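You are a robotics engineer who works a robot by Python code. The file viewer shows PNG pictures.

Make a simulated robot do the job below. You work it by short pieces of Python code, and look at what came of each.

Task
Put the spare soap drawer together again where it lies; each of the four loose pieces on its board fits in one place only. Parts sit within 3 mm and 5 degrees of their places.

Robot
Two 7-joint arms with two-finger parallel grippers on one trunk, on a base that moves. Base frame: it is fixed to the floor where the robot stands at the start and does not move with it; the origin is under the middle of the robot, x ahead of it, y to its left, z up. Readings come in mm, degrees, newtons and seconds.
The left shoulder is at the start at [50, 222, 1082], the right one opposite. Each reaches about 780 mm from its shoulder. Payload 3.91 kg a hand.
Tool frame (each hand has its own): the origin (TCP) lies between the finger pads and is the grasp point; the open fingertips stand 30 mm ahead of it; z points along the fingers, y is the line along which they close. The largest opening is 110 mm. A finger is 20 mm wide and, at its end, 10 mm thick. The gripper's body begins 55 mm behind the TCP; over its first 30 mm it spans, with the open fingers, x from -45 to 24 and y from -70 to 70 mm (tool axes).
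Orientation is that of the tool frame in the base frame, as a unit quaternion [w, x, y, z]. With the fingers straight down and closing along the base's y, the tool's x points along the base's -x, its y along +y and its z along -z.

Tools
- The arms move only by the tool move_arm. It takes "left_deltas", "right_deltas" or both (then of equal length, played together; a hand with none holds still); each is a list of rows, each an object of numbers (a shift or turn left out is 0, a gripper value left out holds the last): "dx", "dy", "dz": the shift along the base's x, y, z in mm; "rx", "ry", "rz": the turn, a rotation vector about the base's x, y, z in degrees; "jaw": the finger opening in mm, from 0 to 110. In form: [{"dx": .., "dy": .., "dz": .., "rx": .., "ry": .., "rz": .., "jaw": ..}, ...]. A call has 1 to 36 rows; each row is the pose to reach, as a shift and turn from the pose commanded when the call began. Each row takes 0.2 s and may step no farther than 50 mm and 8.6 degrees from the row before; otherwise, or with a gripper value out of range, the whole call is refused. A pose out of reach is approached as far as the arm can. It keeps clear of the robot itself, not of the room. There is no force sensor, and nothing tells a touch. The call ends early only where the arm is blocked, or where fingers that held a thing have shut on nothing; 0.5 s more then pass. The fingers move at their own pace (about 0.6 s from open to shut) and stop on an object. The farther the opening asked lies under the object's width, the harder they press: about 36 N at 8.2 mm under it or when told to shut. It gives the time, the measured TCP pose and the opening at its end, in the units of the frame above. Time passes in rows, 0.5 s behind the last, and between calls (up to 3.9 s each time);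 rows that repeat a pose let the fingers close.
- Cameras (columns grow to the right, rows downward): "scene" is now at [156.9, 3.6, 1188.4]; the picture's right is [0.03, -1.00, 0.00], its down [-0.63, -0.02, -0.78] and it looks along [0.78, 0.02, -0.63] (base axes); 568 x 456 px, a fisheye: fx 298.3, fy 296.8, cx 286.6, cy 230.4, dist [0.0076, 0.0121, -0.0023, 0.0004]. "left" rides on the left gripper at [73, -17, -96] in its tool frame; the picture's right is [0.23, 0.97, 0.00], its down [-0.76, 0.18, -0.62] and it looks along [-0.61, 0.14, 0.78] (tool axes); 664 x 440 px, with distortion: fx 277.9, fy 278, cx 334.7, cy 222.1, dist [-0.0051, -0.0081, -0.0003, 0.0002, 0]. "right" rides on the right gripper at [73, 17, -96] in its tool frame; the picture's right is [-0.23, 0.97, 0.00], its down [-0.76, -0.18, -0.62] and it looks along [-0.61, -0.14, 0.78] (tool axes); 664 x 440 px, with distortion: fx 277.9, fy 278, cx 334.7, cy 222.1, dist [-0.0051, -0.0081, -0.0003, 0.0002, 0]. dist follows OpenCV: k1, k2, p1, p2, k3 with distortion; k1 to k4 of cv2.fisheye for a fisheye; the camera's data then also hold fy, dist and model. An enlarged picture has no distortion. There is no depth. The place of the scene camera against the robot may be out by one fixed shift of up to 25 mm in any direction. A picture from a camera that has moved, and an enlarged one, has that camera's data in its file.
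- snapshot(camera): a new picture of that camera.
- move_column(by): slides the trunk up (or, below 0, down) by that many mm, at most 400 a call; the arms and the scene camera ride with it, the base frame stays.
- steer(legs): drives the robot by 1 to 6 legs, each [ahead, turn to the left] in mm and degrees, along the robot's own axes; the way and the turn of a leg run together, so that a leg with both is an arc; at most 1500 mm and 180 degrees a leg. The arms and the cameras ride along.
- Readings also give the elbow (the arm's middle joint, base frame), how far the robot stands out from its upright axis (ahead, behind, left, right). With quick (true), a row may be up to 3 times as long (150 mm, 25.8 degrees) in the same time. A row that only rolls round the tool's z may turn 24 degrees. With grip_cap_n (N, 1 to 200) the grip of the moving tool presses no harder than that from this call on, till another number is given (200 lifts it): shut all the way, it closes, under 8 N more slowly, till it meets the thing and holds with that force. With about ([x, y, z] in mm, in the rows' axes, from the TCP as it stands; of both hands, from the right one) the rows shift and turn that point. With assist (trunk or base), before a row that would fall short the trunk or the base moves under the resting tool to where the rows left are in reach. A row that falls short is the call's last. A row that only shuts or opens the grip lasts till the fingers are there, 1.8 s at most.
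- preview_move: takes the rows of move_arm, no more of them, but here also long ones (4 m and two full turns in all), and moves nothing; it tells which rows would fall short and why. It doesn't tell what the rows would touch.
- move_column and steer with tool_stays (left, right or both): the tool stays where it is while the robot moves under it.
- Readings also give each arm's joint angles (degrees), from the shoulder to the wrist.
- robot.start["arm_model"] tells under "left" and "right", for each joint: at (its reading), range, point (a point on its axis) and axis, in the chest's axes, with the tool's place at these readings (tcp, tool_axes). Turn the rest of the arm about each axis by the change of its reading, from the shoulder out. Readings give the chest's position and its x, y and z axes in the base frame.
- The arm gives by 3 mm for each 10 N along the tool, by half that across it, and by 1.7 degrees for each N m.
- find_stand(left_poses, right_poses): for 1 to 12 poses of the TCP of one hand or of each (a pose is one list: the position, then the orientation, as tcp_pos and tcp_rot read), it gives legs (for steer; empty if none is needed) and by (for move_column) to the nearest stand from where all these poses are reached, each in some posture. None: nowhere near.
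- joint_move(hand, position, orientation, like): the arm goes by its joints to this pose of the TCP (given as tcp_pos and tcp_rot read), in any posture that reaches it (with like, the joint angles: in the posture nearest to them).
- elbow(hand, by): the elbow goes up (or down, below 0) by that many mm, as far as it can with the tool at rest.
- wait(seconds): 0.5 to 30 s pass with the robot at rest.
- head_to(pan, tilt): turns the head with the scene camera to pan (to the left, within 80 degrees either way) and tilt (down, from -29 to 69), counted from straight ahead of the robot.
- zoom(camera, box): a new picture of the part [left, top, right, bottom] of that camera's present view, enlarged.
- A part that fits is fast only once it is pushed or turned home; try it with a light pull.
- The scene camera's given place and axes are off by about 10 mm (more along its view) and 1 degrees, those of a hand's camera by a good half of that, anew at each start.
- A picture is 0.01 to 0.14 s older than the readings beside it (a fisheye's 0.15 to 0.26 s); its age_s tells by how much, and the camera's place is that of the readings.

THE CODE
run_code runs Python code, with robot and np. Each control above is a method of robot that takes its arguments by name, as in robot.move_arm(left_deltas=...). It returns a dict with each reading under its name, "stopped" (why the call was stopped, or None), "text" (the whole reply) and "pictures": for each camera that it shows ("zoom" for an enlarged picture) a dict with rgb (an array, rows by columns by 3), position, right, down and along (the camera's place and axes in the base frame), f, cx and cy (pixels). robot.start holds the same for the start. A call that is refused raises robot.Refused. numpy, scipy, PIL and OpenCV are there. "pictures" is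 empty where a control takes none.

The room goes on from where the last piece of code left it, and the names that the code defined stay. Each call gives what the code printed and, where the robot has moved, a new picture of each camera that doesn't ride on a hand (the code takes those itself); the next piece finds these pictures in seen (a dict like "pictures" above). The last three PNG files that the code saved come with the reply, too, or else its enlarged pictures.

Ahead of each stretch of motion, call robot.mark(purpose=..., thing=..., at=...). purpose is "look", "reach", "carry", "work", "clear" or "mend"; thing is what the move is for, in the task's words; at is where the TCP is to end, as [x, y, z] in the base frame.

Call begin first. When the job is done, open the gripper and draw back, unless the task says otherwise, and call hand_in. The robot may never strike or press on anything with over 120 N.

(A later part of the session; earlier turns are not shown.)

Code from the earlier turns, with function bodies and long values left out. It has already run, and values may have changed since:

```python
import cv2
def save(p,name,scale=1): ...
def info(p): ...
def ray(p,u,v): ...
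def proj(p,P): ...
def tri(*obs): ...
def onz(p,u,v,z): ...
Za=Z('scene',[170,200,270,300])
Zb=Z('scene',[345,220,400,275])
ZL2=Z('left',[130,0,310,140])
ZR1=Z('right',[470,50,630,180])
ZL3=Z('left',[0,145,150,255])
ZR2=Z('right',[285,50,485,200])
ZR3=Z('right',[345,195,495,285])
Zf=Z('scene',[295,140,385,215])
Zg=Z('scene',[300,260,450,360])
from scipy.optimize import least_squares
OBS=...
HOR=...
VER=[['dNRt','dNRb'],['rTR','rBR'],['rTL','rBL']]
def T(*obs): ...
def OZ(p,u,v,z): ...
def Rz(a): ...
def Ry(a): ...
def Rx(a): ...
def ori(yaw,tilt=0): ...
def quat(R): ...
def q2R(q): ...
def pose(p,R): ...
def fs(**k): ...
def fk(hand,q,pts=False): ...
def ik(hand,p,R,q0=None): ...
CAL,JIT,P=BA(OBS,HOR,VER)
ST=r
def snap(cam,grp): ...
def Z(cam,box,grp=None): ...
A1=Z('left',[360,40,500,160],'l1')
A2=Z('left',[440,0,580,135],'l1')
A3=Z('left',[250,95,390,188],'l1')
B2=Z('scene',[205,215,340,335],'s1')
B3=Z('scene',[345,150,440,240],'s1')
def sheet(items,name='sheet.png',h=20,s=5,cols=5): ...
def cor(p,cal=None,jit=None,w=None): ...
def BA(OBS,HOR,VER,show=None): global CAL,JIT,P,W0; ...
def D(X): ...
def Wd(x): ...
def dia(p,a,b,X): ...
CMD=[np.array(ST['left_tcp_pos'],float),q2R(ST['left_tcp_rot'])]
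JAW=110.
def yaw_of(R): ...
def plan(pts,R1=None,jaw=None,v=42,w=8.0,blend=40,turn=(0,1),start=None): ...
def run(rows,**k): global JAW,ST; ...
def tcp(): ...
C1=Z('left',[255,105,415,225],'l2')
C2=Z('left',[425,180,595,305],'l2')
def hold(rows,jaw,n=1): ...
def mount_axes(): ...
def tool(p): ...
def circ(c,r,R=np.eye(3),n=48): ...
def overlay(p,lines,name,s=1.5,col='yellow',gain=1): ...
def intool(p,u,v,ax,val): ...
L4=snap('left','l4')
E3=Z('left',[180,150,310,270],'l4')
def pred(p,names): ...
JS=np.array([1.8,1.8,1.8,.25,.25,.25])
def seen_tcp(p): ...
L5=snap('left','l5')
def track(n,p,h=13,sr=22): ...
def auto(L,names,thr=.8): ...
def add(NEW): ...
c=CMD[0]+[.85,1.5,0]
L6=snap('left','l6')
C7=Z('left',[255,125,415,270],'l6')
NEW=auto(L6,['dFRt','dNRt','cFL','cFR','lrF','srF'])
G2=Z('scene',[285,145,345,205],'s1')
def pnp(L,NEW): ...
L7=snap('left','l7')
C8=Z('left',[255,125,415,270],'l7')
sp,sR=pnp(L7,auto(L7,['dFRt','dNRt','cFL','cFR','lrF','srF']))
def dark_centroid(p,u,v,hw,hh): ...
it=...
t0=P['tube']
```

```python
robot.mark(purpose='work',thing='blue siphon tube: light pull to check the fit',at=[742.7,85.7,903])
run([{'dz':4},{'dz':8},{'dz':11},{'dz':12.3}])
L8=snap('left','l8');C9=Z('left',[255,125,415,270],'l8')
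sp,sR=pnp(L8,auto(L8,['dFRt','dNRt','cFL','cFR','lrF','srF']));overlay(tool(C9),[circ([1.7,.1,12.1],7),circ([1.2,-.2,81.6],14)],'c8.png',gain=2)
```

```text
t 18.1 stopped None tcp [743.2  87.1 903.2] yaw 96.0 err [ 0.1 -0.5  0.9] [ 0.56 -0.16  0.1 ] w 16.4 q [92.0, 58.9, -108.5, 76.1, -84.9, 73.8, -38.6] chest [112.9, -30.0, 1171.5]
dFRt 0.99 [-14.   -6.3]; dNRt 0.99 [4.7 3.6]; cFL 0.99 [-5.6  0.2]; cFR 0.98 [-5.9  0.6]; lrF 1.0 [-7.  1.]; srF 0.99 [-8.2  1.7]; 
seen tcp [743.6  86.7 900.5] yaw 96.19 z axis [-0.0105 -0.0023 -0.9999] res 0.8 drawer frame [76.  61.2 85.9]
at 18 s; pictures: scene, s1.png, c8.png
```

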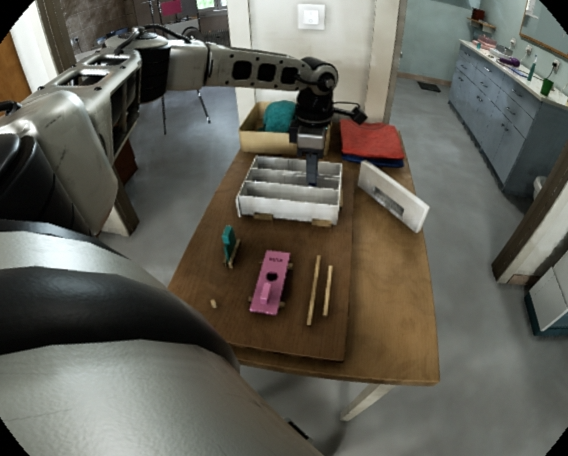

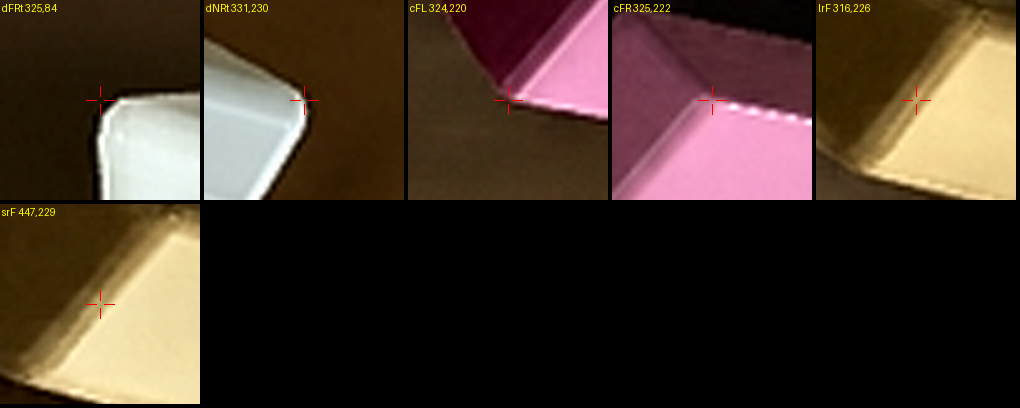

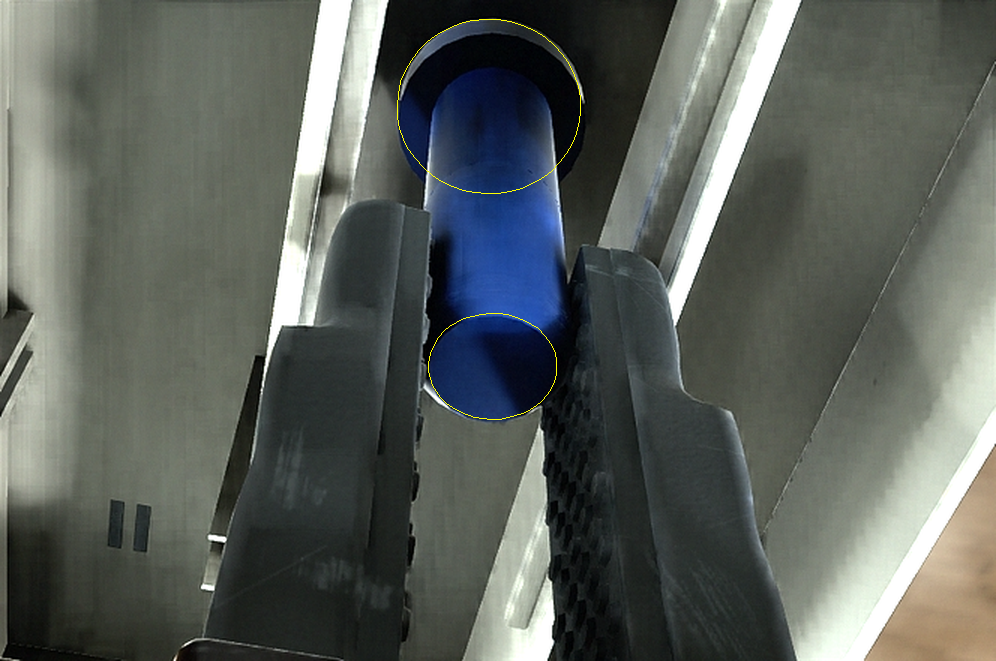

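```python
for L in (L4,L5,L6,L7,L8): print(L['grp'],L['position'],cor(L)['position'].round(1))
for q in ([92.0,58.6,-108.9,75.8,-84.8,73.6,-38.6],[91.5,58.4,-108.7,75.2,-84.7,73.4,-38.9],[92.0,58.9,-108.5,76.1,-84.9,73.8,-38.6]): print(fk('left',q)[0].round(1))
print(ST['text'])
for n in ['cFL','cFR','cNL','cNR','hole','teal']: print(n,P[n].round(1),D(P[n]))
for X in (T((Za,399,339),(ZL2,208,101),(ZR1,270,220)),T((Za,435,337),(ZL2,177,97),(ZR1,240,231)),T((Za,391,410),(ZR1,275,153)),T((Za,434,408),(ZR1,245,163))): print('knob',X,D(X[0]))
print('cover bottom',D(T((Za,343,507),(B2,196,424))[0]),D(T((Za,495,497),(C2,396,187),(ZR1,173,128))[0]))
print('knob base',D(OZ(C2,296,305,P['hole'][2])),D(OZ(C2,389,256,P['hole'][2])))
```

```text
l4 [ 741.9    6.2 1058.5] [ 744.4    0.3 1062.8]
l5 [ 766.1   13.9 1037.2] [ 767.9    7.9 1043.2]
l6 [767.1  15.4 997. ] [ 768.5   10.  1003.3]
l7 [765.8  15.1 996.8] [ 768.9   11.  1002.2]
l8 [767.3  15.8 998.3] [ 771.1   11.2 1001.9]
[ 492.9  408.6 -269.9]
[ 493.6  409.5 -272.5]
[ 492.5  408.7 -268.1]
t: 18.1
left_tcp_pos: [743.2, 87.1, 903.2]
left_tcp_rot: [-0.001, 0.743, -0.669, 0.001]
left_width: 16.4
left_joint angles: [92.0, 58.9, -108.5, 76.1, -84.9, 73.8, -38.6]
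left_elbow: [533.7, 269.7, 1168.8]
right_tcp_pos: [368.0, -342.2, 1223.0]
right_tcp_rot: [0.0, 0.252, 0.968, 0.0]
right_width: 109.9
right_joint angles: [115.3, 36.6, -75.0, 98.5, -63.0, 115.2, -109.2]
right_elbow: [165.6, -499.2, 1281.6]
left joints allow a turn about the tool's z of: [130.0, -210.0]
trunk travel left (down, up): [-413.0, 69.0]
robot x, y, heading: [109.0, -31.5, -29.4]
stands out: [574.0, 293.0, 531.0, 451.0]
chest position: [112.9, -30.0, 1171.5]
chest axes: [[0.8723, -0.489, -0.0001], [0.489, 0.8723, -0.0002], [0.0002, 0.0001, 1.0]]
head pan, tilt: [46.0, 47.0]
cFL [564.2 128.5 828.2] [-98.2 121.2  13.6]
cFR [568.8  85.7 828.1] [-98.   78.2  13.5]
cNL [441.4 115.8 828.2] [-221.6  121.2   13.6]
cNR [446.   72.7 828. ] [-221.5   77.9   13.4]
hole [511.9 101.5 828.1] [-152.9   99.7   13.5]
teal [545.9 190.1 880.6] [-110.1  184.5   66.1]
knob (array([484. , 103.9, 847.9]), [0.8, 0.6, 0.9]) [-180.5  105.    33.3]
knob (array([485.8,  93.4, 846.9]), [0.6, 0.2, 0.5]) [-179.8   94.4   32.3]
knob (array([456.3, 101.4, 847.4]), [0.2, 0.2]) [-208.3  105.4   32.8]
knob (array([456.8,  89.5, 848.3]), [0.7, 0.7]) [-209.    93.5   33.7]
cover bottom [-222.3  121.1    9. ] [-222.    78.2    8.4]
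knob base [-181.1   95.5   13.5] [-208.9   96.1   13.5]
at 18 s; pictures: none, as the robot has not moved
```

```python
KN=Wd([-194.7,99.6,13.5]);print(KN)
robot.mark(purpose='clear',thing='blue siphon tube',at=[743,87,945])
c=CMD[0].copy();_j=JAW;JAW=34.
rows=[{'jaw':34.}]+plan([[c[0],c[1],955],[KN[0]+25,KN[1],935],[KN[0],KN[1],895]],ori(185.9),blend=30,turn=(0.06,1))
JAW=_j
t=robot.preview_move(left_deltas=rows)['text'];print(len(rows),t)
if t.startswith('every row'):
    run(rows[:1])
    robot.mark(purpose='reach',thing='pink MAX cover (loose piece)',at=[float(KN[0]),float(KN[1]),862])
    run(rows[1:])
    L9=snap('left','l9');save(L9,'l9.png',1.5)
```

```text
[470.40735815  97.03788964 828.07981925]
17 every row is in reach
t 18.7 stopped None tcp [742.5  86.6 903.6] yaw 96.0 err [-0.6 -1.   1.3] [ 0.56 -0.16  0.1 ] w 34.4 q [92.1, 58.9, -108.4, 76.0, -84.9, 73.9, -38.6] chest [112.8, -30.0, 1171.6]
t 22.3 stopped None tcp [469.1  96.7 897.2] yaw -174.38 err [-1.3 -0.3  2.2] [-0.03  0.57 -0.28] w 34.4 q [90.5, 84.4, -113.9, 142.4, -108.3, 75.9, 95.1] chest [112.7, -30.0, 1171.2]
at 22 s; pictures: scene, l9.png
```

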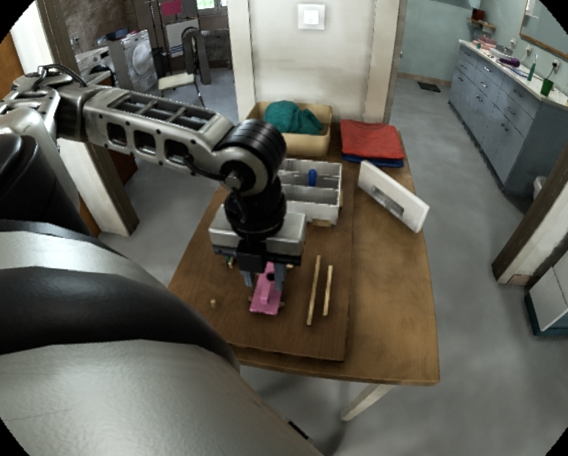

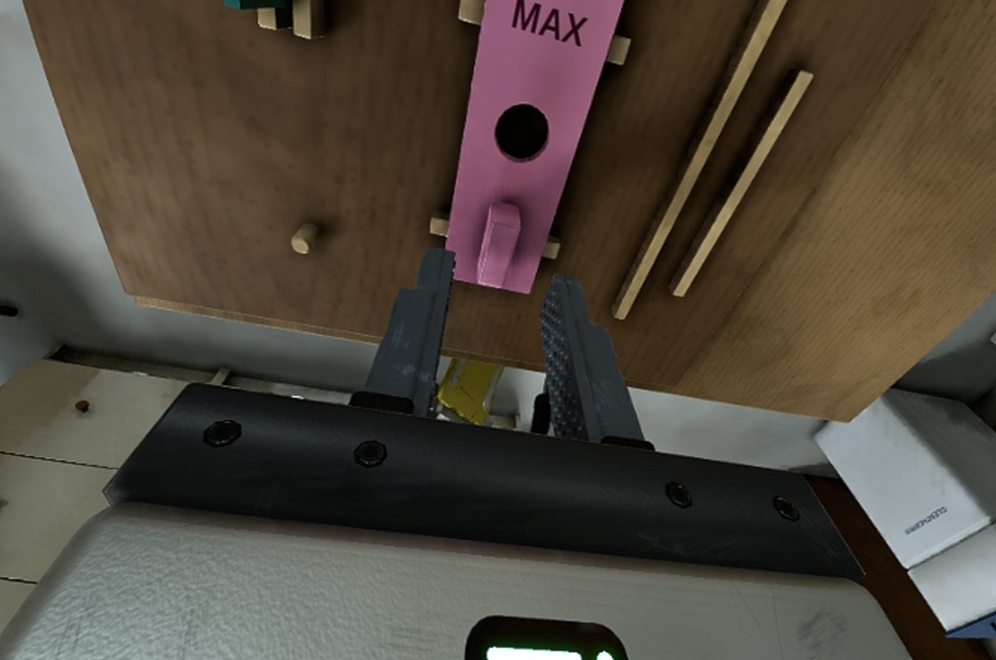

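```python
H1=Z('left',[240,55,460,205],'l9');H2=Z('left',[160,125,260,195],'l9');H3=Z('left',[385,150,495,225],'l9');H4=Z('left',[480,15,590,90],'l9')
NEW=pred(H1,['hole','cNR'])+pred(H2,['peg'])+pred(H3,['lrN','srN'])+pred(H4,['srF'])
print([(n,round(u,1),round(v,1)) for n,p,u,v in NEW]);sheet(NEW,'s1.png',h=55,s=3,cols=3)
def rect(a0,a1,b0,b1,z): return np.array([Wd(x) for x in[(a0,b0,z),(a1,b0,z),(a1,b1,z),(a0,b1,z),(a0,b0,z)]])
overlay(cor(H1),[circ(P['hole'],10.3),rect(-221.6,-98.1,78,121.2,13.5),rect(-209.7,-179.7,93.6,105.6,33.5)],'o1.png')
```

```text
[('hole', np.float64(322.3), np.float64(97.3)), ('cNR', np.float64(337.1), np.float64(410.2)), ('peg', np.float64(259.3), np.float64(238.4)), ('lrN', np.float64(167.3), np.float64(359.8)), ('srN', np.float64(397.7), np.float64(271.1)), ('srF', np.float64(347.2), np.float64(191.3))]
at 22 s; pictures: s1.png, o1.png
```

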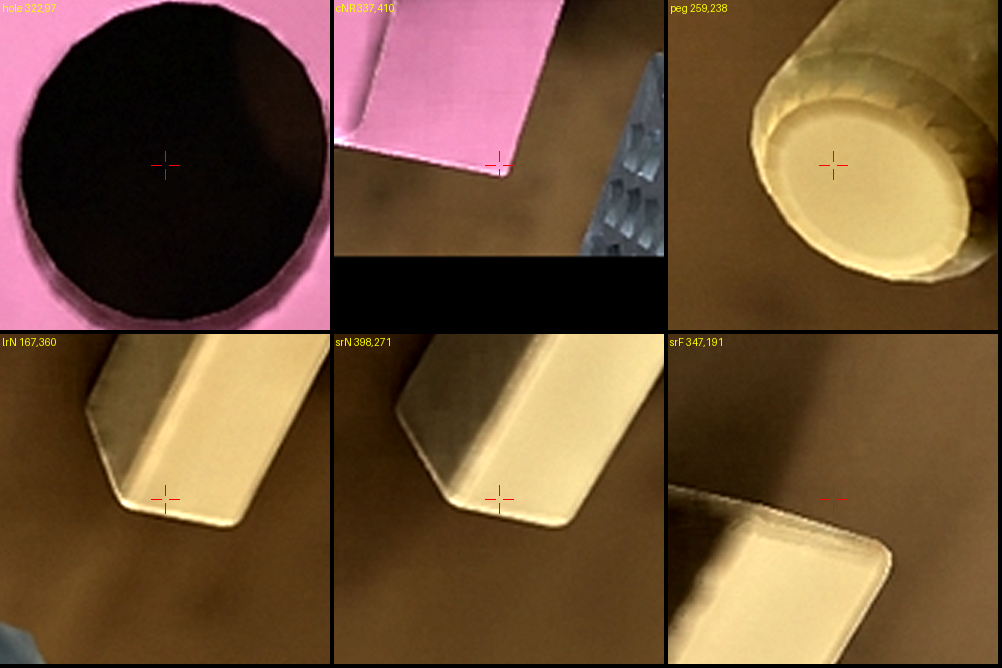

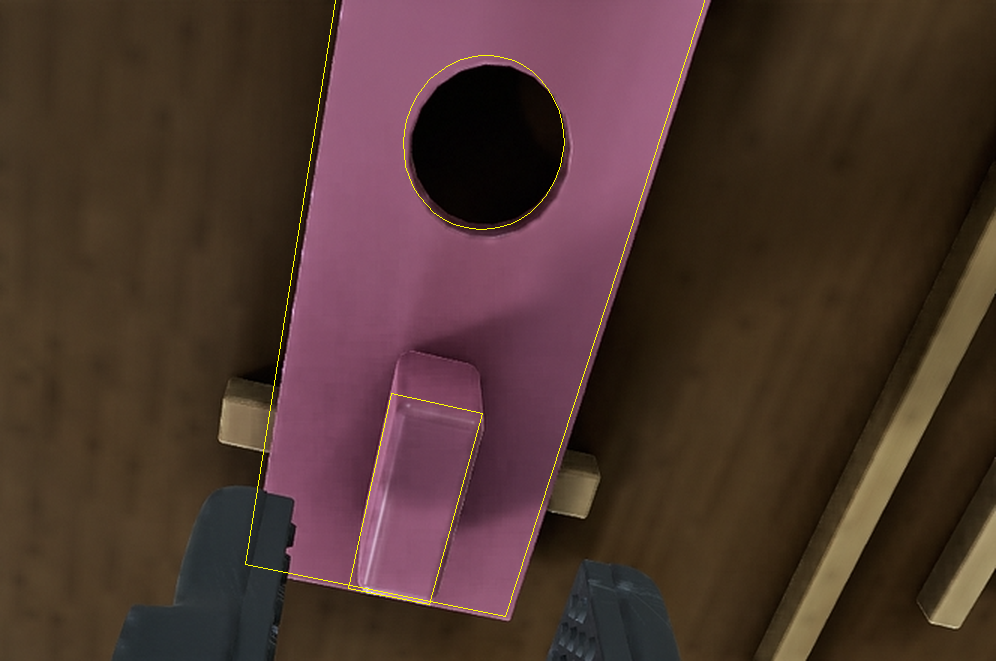

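```python
add([('hole',H1,327.1,102.6),('cNR',H1,340,414),('peg',H2,270.3,246.1),('lrN',H3,172.3,366.1),('srN',H3,400.7,276.8),('srF',H4,343.9,198.3)])
BA(OBS,HOR,VER,show=['post','dNRb','hole']);O=P['dNRb'].copy()
d=P['dFRt']-P['dNRt'];e=P['dNLt']-P['dNRt'];print('yaw',np.degrees(np.arctan2(d[1],d[0])),np.degrees(np.arctan2(-e[0],e[1])))
d=P['cFL']+P['cFR']-P['cNL']-P['cNR'];cy=np.degrees(np.arctan2(d[1],d[0]));print('cover yaw',cy)
sp,sR=seen_tcp(L9);print(sp.round(1),yaw_of(sR),sR[:,2].round(4))
KN=P['hole']+Rz(cy)@[-42,0,0];tgt=KN+[0,0,34];print(tgt)
dR=ori(cy+180)@sR.T
rows=hold(plan([CMD[0]+tgt-sp],dR@CMD[1],v=18),0)
assert np.linalg.norm((tgt-sp)[:2])<4
run(rows)
L10=snap('left','l10');save(L10,'l10.png',1.5)
```

```text
cost 37.8 W0 [0.24 0.92 0.02] [2.02 2.36 0.21]
scene [-7.46  9.58  8.77 -0.   -0.32  0.88] [4.08 4.04 4.17 0.45 0.48 0.56]
left [-0.13 -0.4  -8.18  0.61  0.42 -0.04] [0.58 0.53 0.81 0.15 0.17 0.17]
right [-1.79  4.1  -4.15 -0.1  -0.25  0.16] [0.84 0.76 0.81 0.26 0.27 0.21]
l0 [ 0.17 -1.26  0.92  0.06 -0.11 -0.05]
l1 [ 0.7   0.11 -0.32  0.06 -0.02 -0.1 ]
l2 [ 0.17  0.51 -1.32 -0.04  0.04  0.07]
l4 [-0.55 -1.64  0.8  -0.02  0.04  0.09]
l5 [ 0.17 -0.53 -0.39 -0.02  0.05 -0.06]
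l6 [ 0.39  0.06 -0.22 -0.02  0.2  -0.07]
l9 [-0.42  0.45 -0.4   0.26 -0.03  0.11]
r0 [ 0.13  0.76 -0.15 -0.04 -0.04  0.02]
s0 [-0.09  0.6  -0.83 -0.07 -0.13  0.21]
s1 [-0.9   0.59  1.59  0.07 -0.13  0.35]
hole [511.8 100.9 828.1] [1.  1.1 1.5] 
dNRb [674.3  17.8 814.5] [0.9 0.9 1.5] [[-0.1, -0.5], [-0.6, -0.4], [-1.0, -0.2], [-0.5, 0.4], [0.0, 0.7], [0.2, 0.6], [-1.8, -0.2]]
post [743.   85.4 853.8] [1.  1.1 1.5] 
yaw 6.041040845674873 5.7750436595448855
cover yaw 6.021397148523531
[469.2  95.5 897.1] -174.3360403340027 [-0.0074 -0.0003 -1.    ]
[470.02373345  96.54330992 862.06289757]
t 24.2 stopped None tcp [470.2  95.2 860.8] yaw -173.81 err [-1.  -2.9  0.8] [ 0.09  0.55 -0.07] w 10.7 q [84.8, 81.3, -116.9, 138.9, -115.7, 70.5, 97.8] chest [112.7, -30.0, 1171.1]
at 24 s; pictures: scene, l10.png
```

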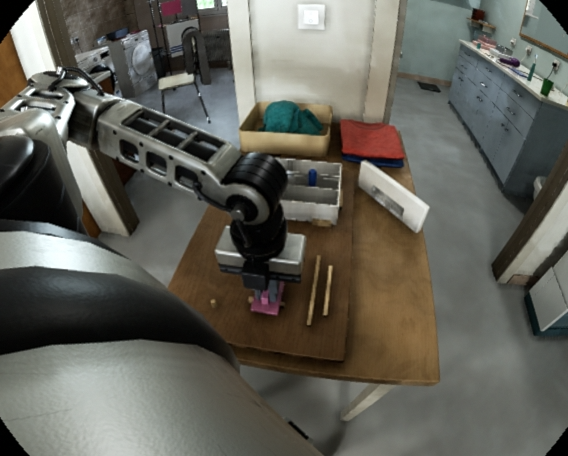

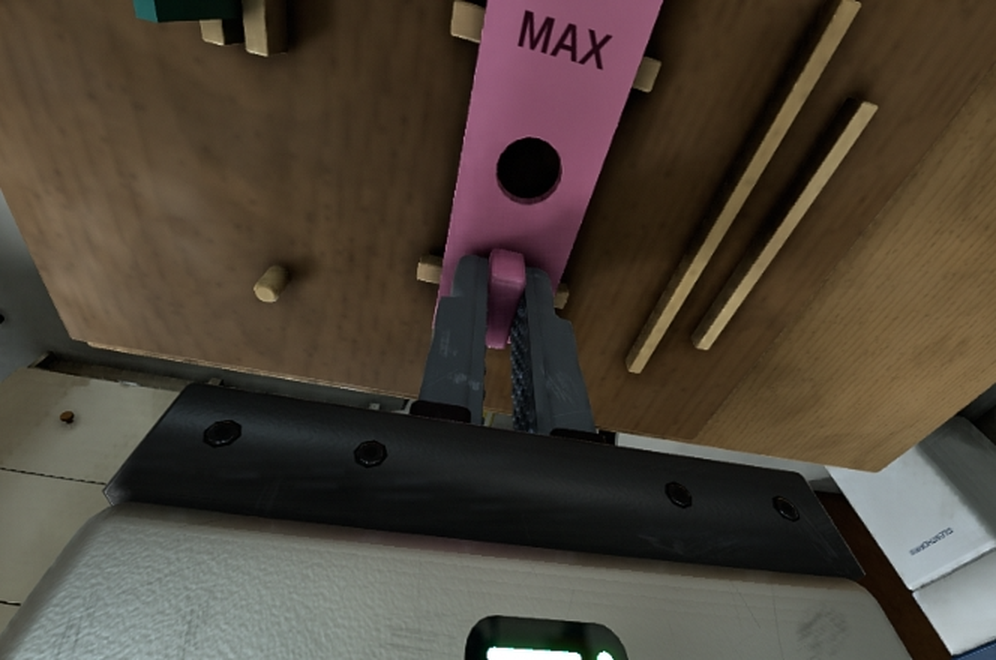

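```python
sp,sR=pnp(L10,auto(L10,['peg','lrN','srN','srF']))
CZ=sp[2]-P['hole'][2];print('cover top in tool z',CZ);CR=sR.copy()
I1=Z('left',[220,0,480,235],'l10')
def covermodel(hx,hy,z,ang=0):
    c=np.array([hx,hy,z]);R=Rz(ang)
    return [circ(c,10.3),circ(c+[0,0,5],10.3),c+np.array([(54.8,-21.6,0),(54.8,21.6,0),(-68.7,21.6,0),(-68.7,-21.6,0),(54.8,-21.6,0)])@R.T]
def pinkfit(p):
    a=p['rgb'].astype(float);m=((a[...,2]-a[...,1])>8)&((a[...,0]-a[...,1])>25)
    le=[];re=[]
    for v in range(10,290,10):
        xs=np.nonzero(m[v])[0];le.append(intool(p,xs.min()-.5,v,2,CZ));re.append(intool(p,xs.max()+.5,v,2,CZ))
    le=np.array(le);re=np.array(re)
    for e in (le,re): k=np.polyfit(e[:,0],e[:,1],1);print('edge ang',np.degrees(k[0]).round(2),'y@42',np.polyval(k,42).round(2))
    n,lab,stt,cen=cv2.connectedComponentsWithStats((a.mean(2)<40).astype('u1'));u,v=proj(tool(p),[42,0,CZ])[0];k=lab[int(v),int(u)]
    ct=max(cv2.findContours((lab==k).astype('u1'),cv2.RETR_EXTERNAL,cv2.CHAIN_APPROX_NONE)[0],key=len)[:,0]
    Q=np.array([intool(p,u,v,2,CZ) for u,v in ct]);print('hole x',Q[:,0].min(),Q[:,0].max(),'y',Q[:,1].min(),Q[:,1].max())
pinkfit(I1)
print('hole in tool by world',(sR.T@(P['hole']-sp)).round(1))
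overlay(tool(I1),covermodel(42,0,CZ),'o1.png')
```

```text
peg 0.92 [ 4.5 -4.2]; lrN 0.99 [ 6.5 -1.9]; srN 0.99 [ 8.5 -1.9]; srF 0.99 [10.7 -8.9]; 
seen tcp [471.7  95.6 860.8] yaw -173.82 z axis [ 0.0027  0.0071 -1.0001] res 0.5 drawer frame [-193.6   98.2   46.3]
cover top in tool z 32.695570201758414
edge ang -0.04 y@42 -21.62
edge ang -0.14 y@42 21.83
hole x 31.0 50.7 y -10.2 9.9
hole in tool by world [40.3 -0.8 32.8]
at 24 s; pictures: s1.png, o1.png
```

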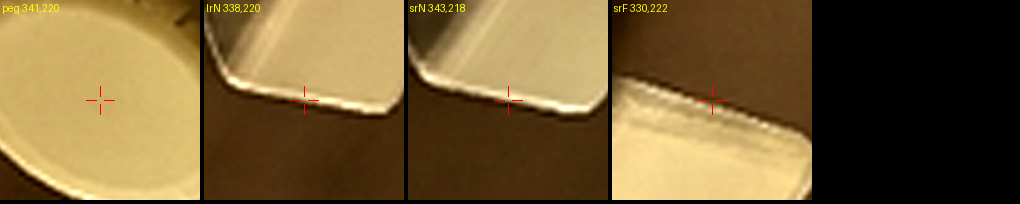

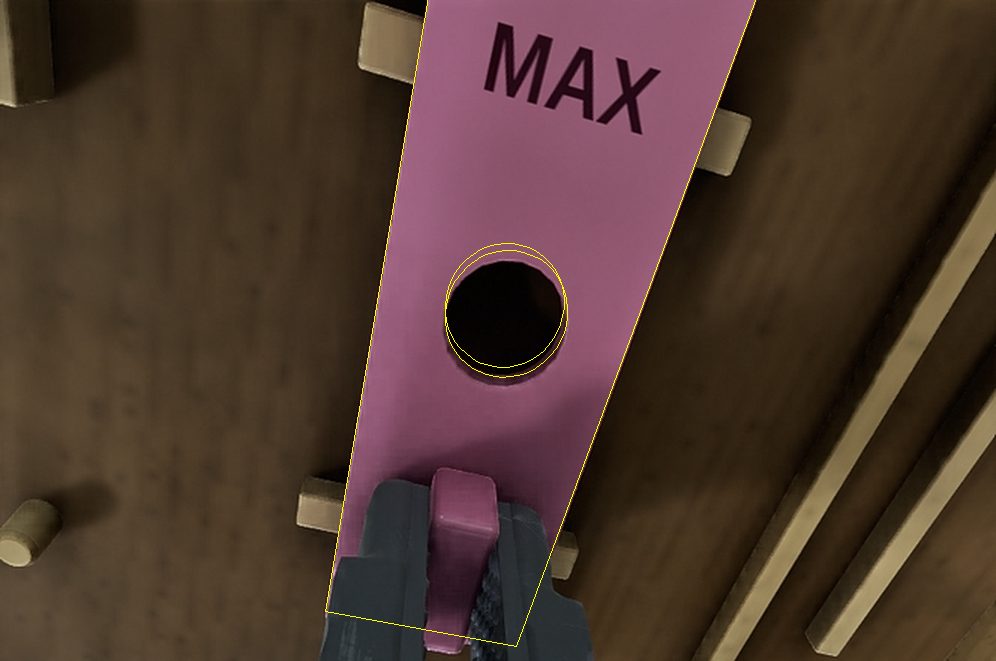

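```python
HX=40.4
tg=P['post']-ori(95.9)@[HX,0,0];tg[2]=934
robot.mark(purpose='carry',thing='pink MAX cover over the tube onto its ledges',at=[float(tg[0]),float(tg[1]),896])
c=CMD[0].copy();g=tg+[1,1.3,-1]
rows=plan([c+[4,0,50],[600,112,952],[g[0],g[1],954],g],Rx(-.5)@ori(95.9),blend=35,turn=(.06,.97))
t=robot.preview_move(left_deltas=rows)['text'];print(len(rows),t)
if t.startswith('every row'):
    run(rows)
    L11=snap('left','l11')
    NEW=auto(L11,['dFRt','dNRt','dNRb','lrF','srF','peg'])
    sp,sR=pnp(L11,NEW)
    I2=Z('left',[220,0,480,235],'l11');overlay(tool(I2),covermodel(HX,0,CZ),'o1.png');save(L11,'l11.png',1.5)
```

```text
16 every row is in reach
t 27.9 stopped None tcp [738.8 124.8 934.2] yaw 95.75 err [-1.1 -2.1  1.2] [ 0.5  -0.   -0.15] w 10.7 q [95.4, 65.5, -107.0, 79.4, -85.5, 78.6, -41.9] chest [113.5, -28.9, 1172.7]
lrF 1.0 [-5.9  4.1]; srF 1.0 [-7.   4.9]; peg 0.97 [-5.3 -0.3]; 
seen tcp [739.  124.5 934.9] yaw 95.87 z axis [-0.0006  0.0018 -1.    ] res 0.1 drawer frame [ 75.3  99.5 120.4]
at 28 s; pictures: scene, s1.png, o1.png, l11.png
```

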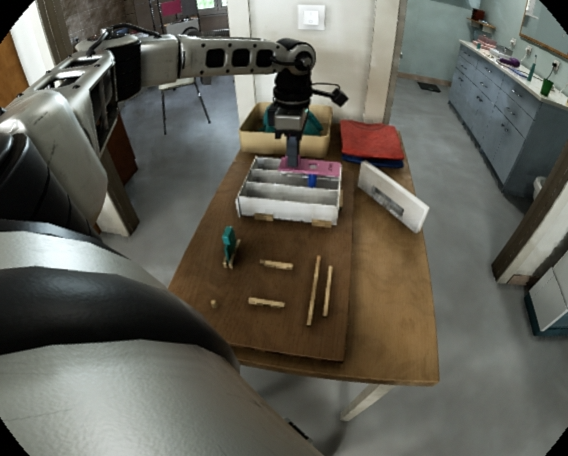

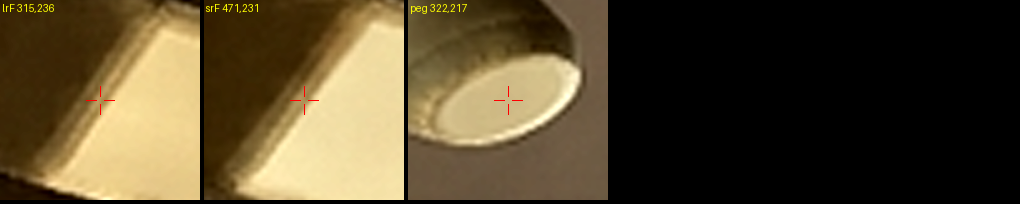

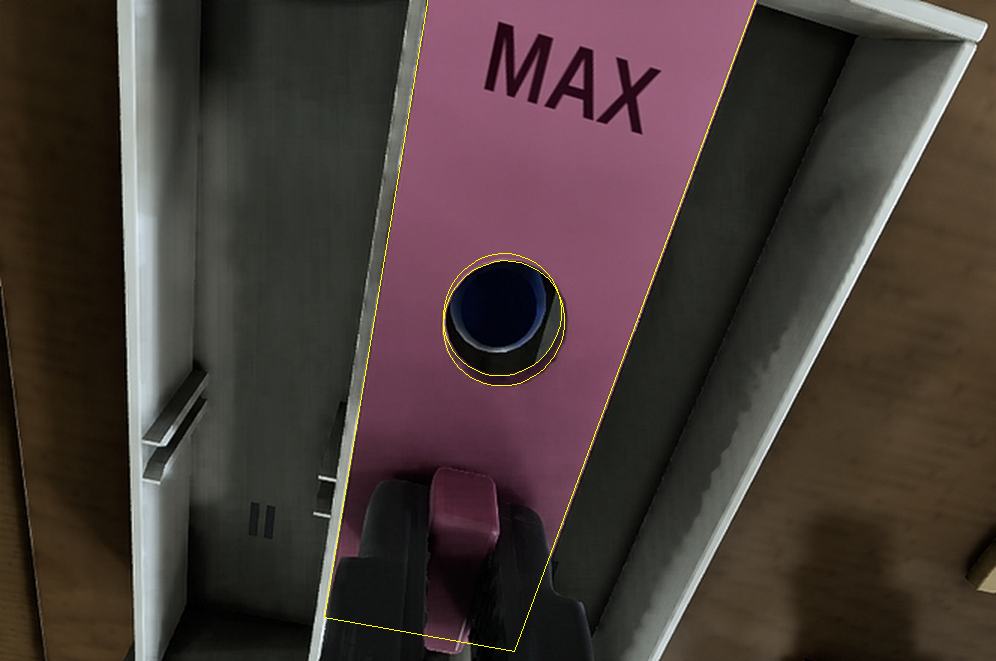

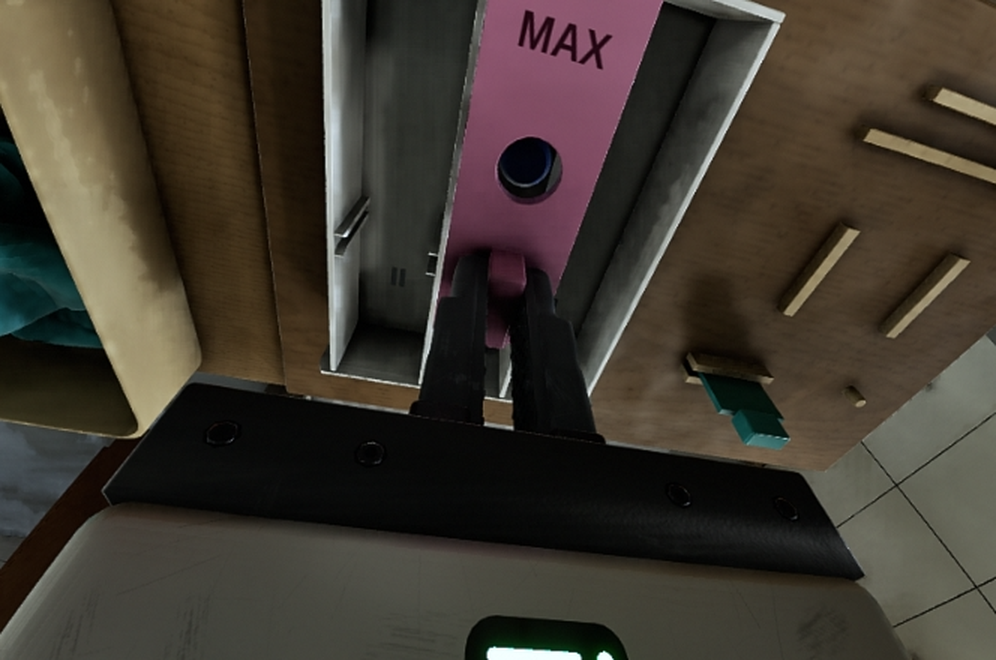

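```python
OBS['m1']=[(E3,322.5,187),(A1,551,202),(A2,263,313)]
OBS['rib1']=[(E3,199,129),(A1,490,309)];OBS['rib2']=[(E3,202,167),(A1,515,301)]
for n in('m1','rib1','rib2'): P[n]=T(*OBS[n])[0];print(n,D(P[n]))
N2=auto(L11,['m1','rib1','rib2','w3L','teal'])
z=Z('left',[450,0,580,86],'l11');N2.append(('dNRt',z,*track('dNRt',z)[:2]));sheet(N2,'s1.png')
NEW=[o for o in NEW+N2 if o[0]!='teal']
sp,sR=pnp(L11,NEW)
tt=intool(I2,332,203,2,sp[2]-888.7);print('tube top in tool',tt,'post in tool',(sR.T@(P['post']-sp)).round(1))
print('cover normal',(sR@CR.T@[0,0,1]).round(4))
overlay(cor(I2),[rect(52.4,98.6,4,200,49.6),rect(101,148.2,4,200,49.6),(circ(P['post']+[0,0,34.9],7),'red')],'o1.png',gain=1.5)
for n in ['dNRt','dFRt','dNLt','w1L','w2L','w3L','ledge']: print(n,D(P[n]))
```

```text
m1 [126.5 159.8   2.8]
rib1 [143.4 116.5  46.8]
rib2 [142.7 125.6  48.8]
m1 0.87 [-0.   8.4]; rib1 0.92 [-1.5  1.9]; rib2 0.9 [-2.   2.4]; w3L 0.97 [0.7 1.7]; teal 0.95 [-22.  -2.]; 
seen tcp [738.8 124.1 934.7] yaw 95.79 z axis [-0.0005  0.003  -1.    ] res 6.8 drawer frame [ 75.1  99.1 120.3]
tube top in tool [40.2 -0.2 46. ] post in tool [39.2 -0.3 80.8]
cover normal [ 0.0076 -0.0058  1.    ]
dNRt [ 0.6 -0.1 49.1]
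dFRt [150.2   0.3  49. ]
dNLt [  1.  199.6  49. ]
w1L [ 50.2 199.7  49.1]
w2L [ 97.8 199.7  49.2]
w3L [147.2 199.7  49.2]
ledge [ 93.9 129.7  43.2]
at 28 s; pictures: s1.png, o1.png
```

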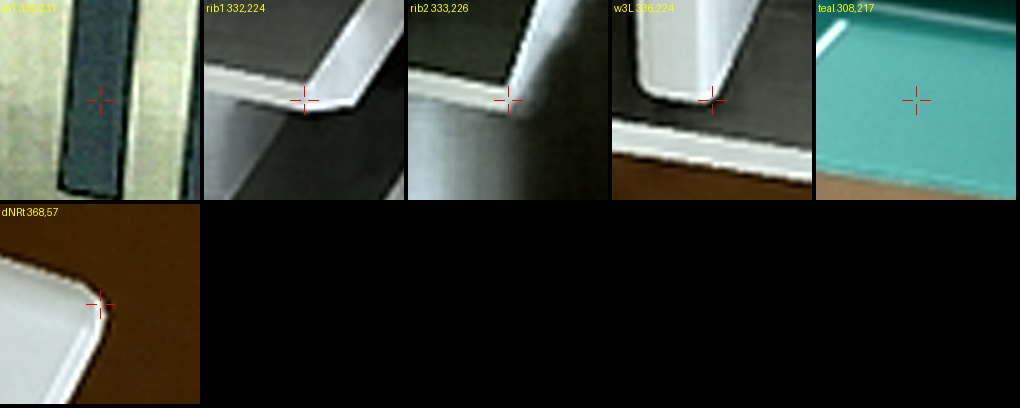

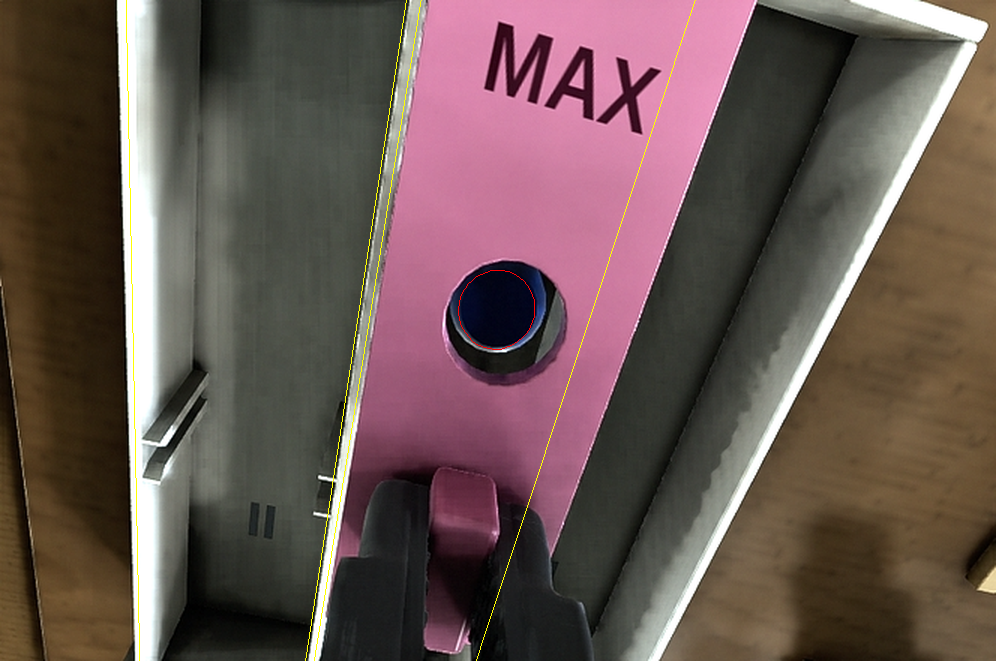

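```python
for n in ('m1',): OBS.pop(n)
add([o for o in NEW if o[0]!='m1'])
c=CMD[0]+[.15,.7,0]
run(plan([c-[0,0,3],c-[0,0,38.5]],v=9,blend=2))
L12=snap('left','l12')
NEW=auto(L12,['dNRt','lrF','srF','rib1','rib2'])
sp,sR=pnp(L12,NEW)
I3=Z('left',[220,0,480,235],'l12');overlay(tool(I3),covermodel(HX,0,CZ),'o1.png',gain=1.2)
G3=Z('scene',[265,140,350,215],'s1');save(G3,'g1.png')
```

```text
t 29.6 stopped None tcp [739.1 125.1 903. ] yaw 95.84 err [-0.9 -2.5  8.5] [ 0.53 -0.49 -0.06] w 10.7 q [93.1, 64.2, -110.2, 77.7, -85.1, 72.9, -42.3] chest [112.0, -30.3, 1171.5]
dNRt 0.99 [-2.8  1.4]; lrF 0.99 [ 3. -1.]; rib1 0.96 [-10.4   2.9]; rib2 0.94 [-9.8  3. ]; 
seen tcp [739.6 124.  902.2] yaw 95.78 z axis [ 0.0084  0.0097 -0.9999] res 0.3 drawer frame [75.9 98.9 87.7]
at 30 s; pictures: scene, s1.png, o1.png, g1.png
```

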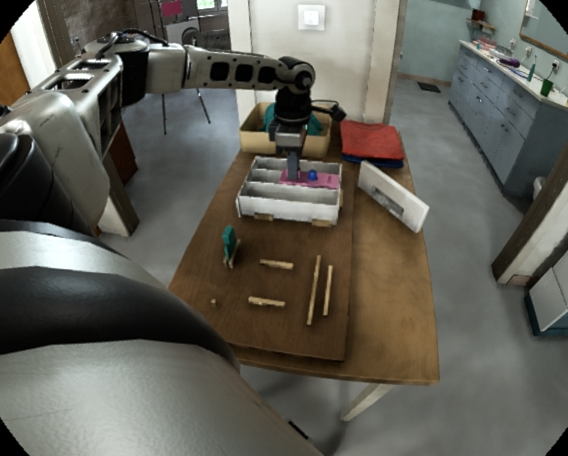

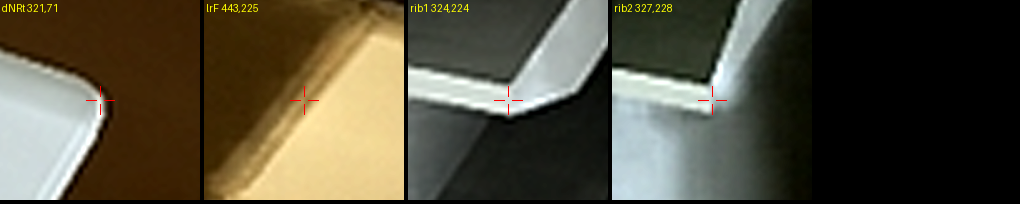

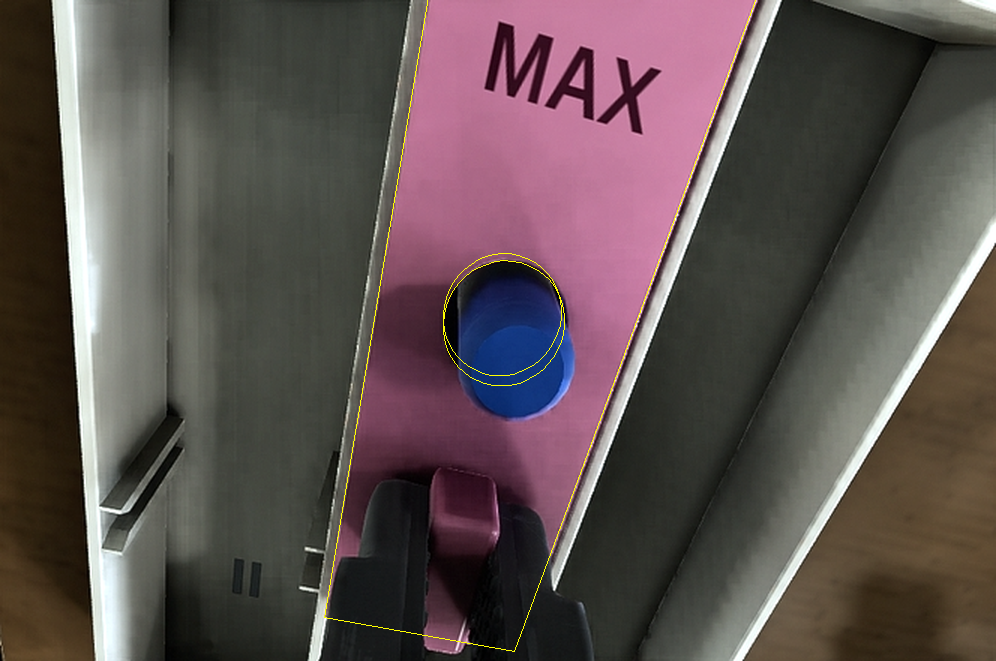

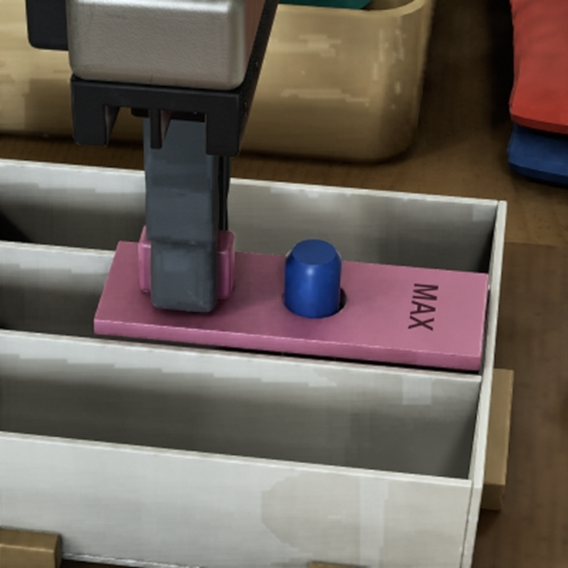

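```python
def walls(p,z,vs):
    g=p['rgb'].astype(float)[...,1];t=tool(p);out=[]
    for x in vs:
        row=[x]
        for s in(-1,1):
            ys=s*np.arange(22.6,30,.05);uv=proj(t,np.stack([ys*0+x,ys,ys*0+z],1)).astype('f4')
            I=cv2.remap(g.astype('f4'),uv[None,:,0],uv[None,:,1],cv2.INTER_CUBIC)[0];row.append(ys[np.argmin(np.convolve(np.gradient(I),np.ones(7),'same'))])
        out.append(row+[(row[1]+row[2])/2])
    print(np.array(out).round(2))
walls(I3,38.3,[0,15,30,45,60,72])
print('tube top',intool(I3,344.3,246.3,2,13.5),'post',(sR.T@(P['post']-sp)).round(1))
G4=Z('scene',[315,160,350,195],'s1')
```

```text
[[  0.   -24.    27.     1.5 ]
 [ 15.   -24.05  26.95   1.45]
 [ 30.   -24.05  26.95   1.45]
 [ 45.   -24.15  26.95   1.4 ]
 [ 60.   -24.1   26.85   1.38]
 [ 72.   -24.15  26.85   1.35]]
tube top [40.1  1.  13.5] post [39.1  0.9 48. ]
at 30 s; pictures: 165_zoom.png
```

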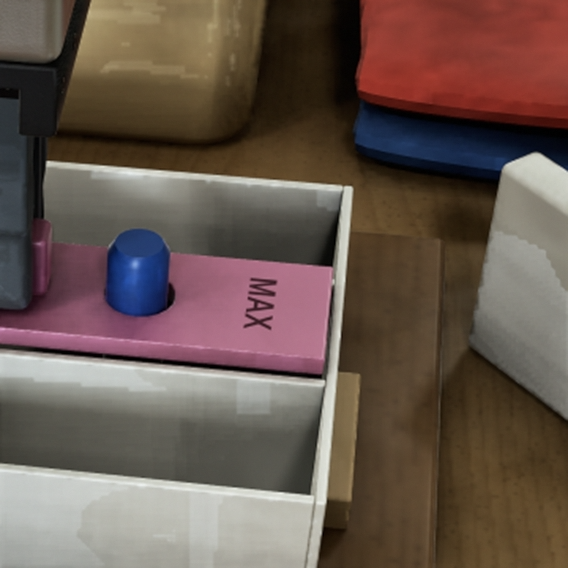

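```python
robot.mark(purpose='mend',thing='pink MAX cover: centre it between the walls',at=[737.7,125.8,903])
run([{'dz':4,'dx':-.5,'dy':.3},{'dz':7,'dx':-1.4,'dy':.8}])
L13=snap('left','l13');sp,sR=pnp(L13,auto(L13,['dNRt','lrF','rib1','rib2']))
I4=Z('left',[220,0,480,235],'l13');walls(I4,sp[2]-863.8,[0,30,60,72]);save(I4,'o1.png',1.5)
```

```text
t 30.5 stopped None tcp [738.  127.3 902.5] yaw 95.84 err [-0.6 -1.1  1. ] [ 0.5  -0.   -0.06] w 10.7 q [93.4, 64.6, -110.1, 78.3, -85.0, 73.6, -42.3] chest [114.2, -29.5, 1170.9]
lrF 1.0 [-13.  13.]; rib1 0.97 [-11.2  14.3]; rib2 0.97 [-10.8  14. ]; 
seen tcp [738.2 125.7 902.2] yaw 95.91 z axis [-0.003  -0.0007 -1.0001] res 0.1 drawer frame [ 74.6 100.7  87.7]
[[  0.   -26.15  24.55  -0.8 ]
 [ 30.   -26.3   24.45  -0.93]
 [ 60.   -26.4   24.3   -1.05]
 [ 72.   -26.35  24.3   -1.03]]
at 30 s; pictures: scene, s1.png, o1.png
```

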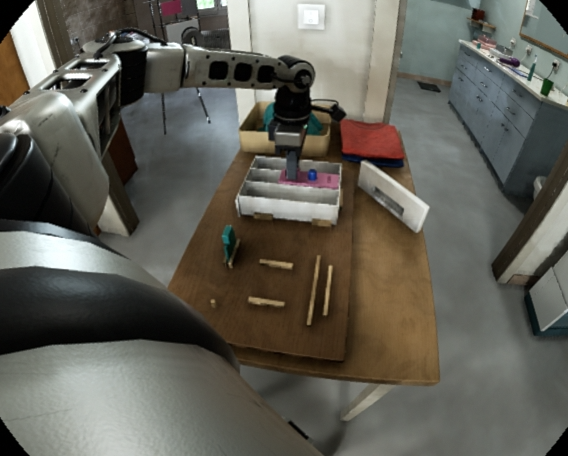

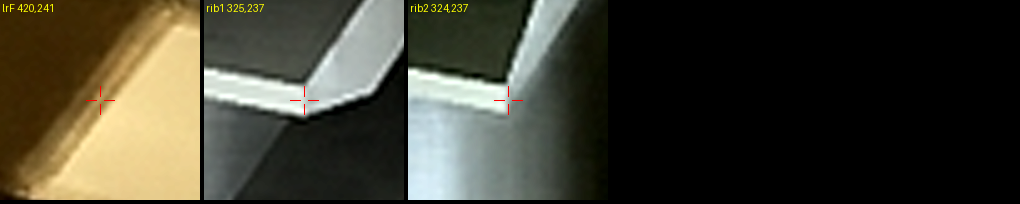

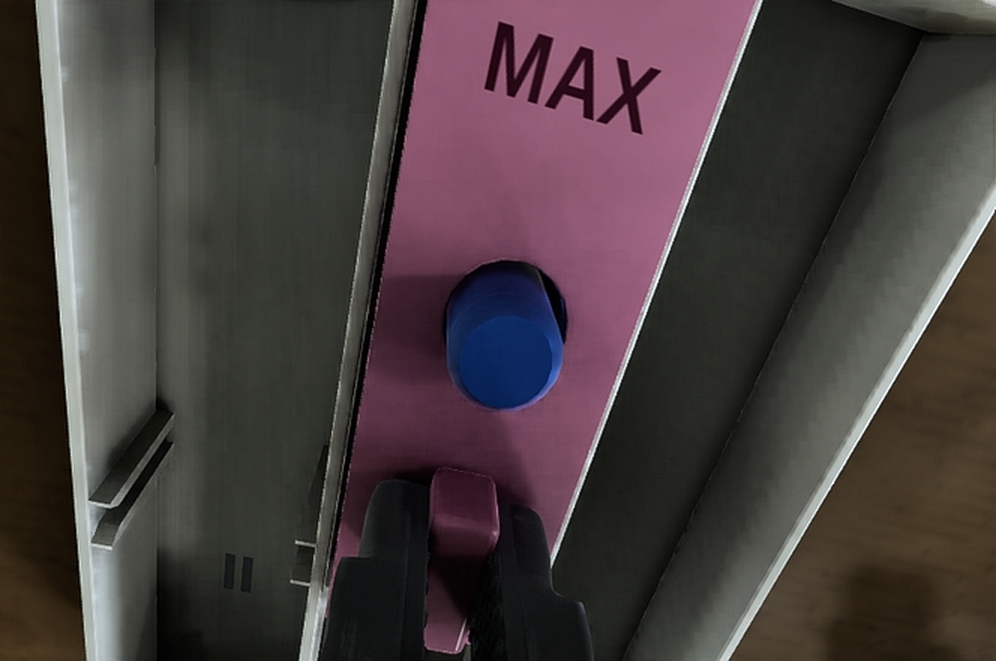

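```python
robot.mark(purpose='carry',thing='pink MAX cover onto its ledges',at=[738.5,126,895])
run([{'dx':.6,'dy':-.2,'dz':-.3},{'dx':.6,'dy':-.2,'dz':-2.5},{'dx':.6,'dy':-.2,'dz':-5},{'dx':.6,'dy':-.2,'dz':-7}])
L14=snap('left','l14');sp,sR=pnp(L14,auto(L14,['dNRt','lrF','rib1','rib2']))
I5=Z('left',[220,0,480,235],'l14');walls(I5,sp[2]-863.8,[0,30,60,72]);save(I5,'o1.png',1.5)
G3=Z('scene',[265,140,350,215],'s1');save(G3,'g1.png')
```

```text
t 31.5 stopped None tcp [738.8 126.5 897.1] yaw 95.84 err [-0.4 -1.7  2.6] [ 0.34 -0.01 -0.06] w 10.7 q [92.5, 64.3, -110.2, 77.8, -84.9, 72.6, -42.5] chest [114.1, -29.4, 1171.0]
lrF 1.0 [-3.  0.]; rib1 0.96 [-8.9 -1.7]; rib2 0.93 [-8.2 -1.4]; 
seen tcp [738.1 126.  896.3] yaw 95.93 z axis [ 0.0007 -0.0003 -1.    ] res 0.3 drawer frame [ 74.6 101.   81.8]
[[  0.   -25.75  25.1   -0.33]
 [ 30.   -25.9   24.95  -0.48]
 [ 60.   -25.95  24.95  -0.5 ]
 [ 72.   -25.9   24.9   -0.5 ]]
at 32 s; pictures: scene, s1.png, o1.png, g1.png
```

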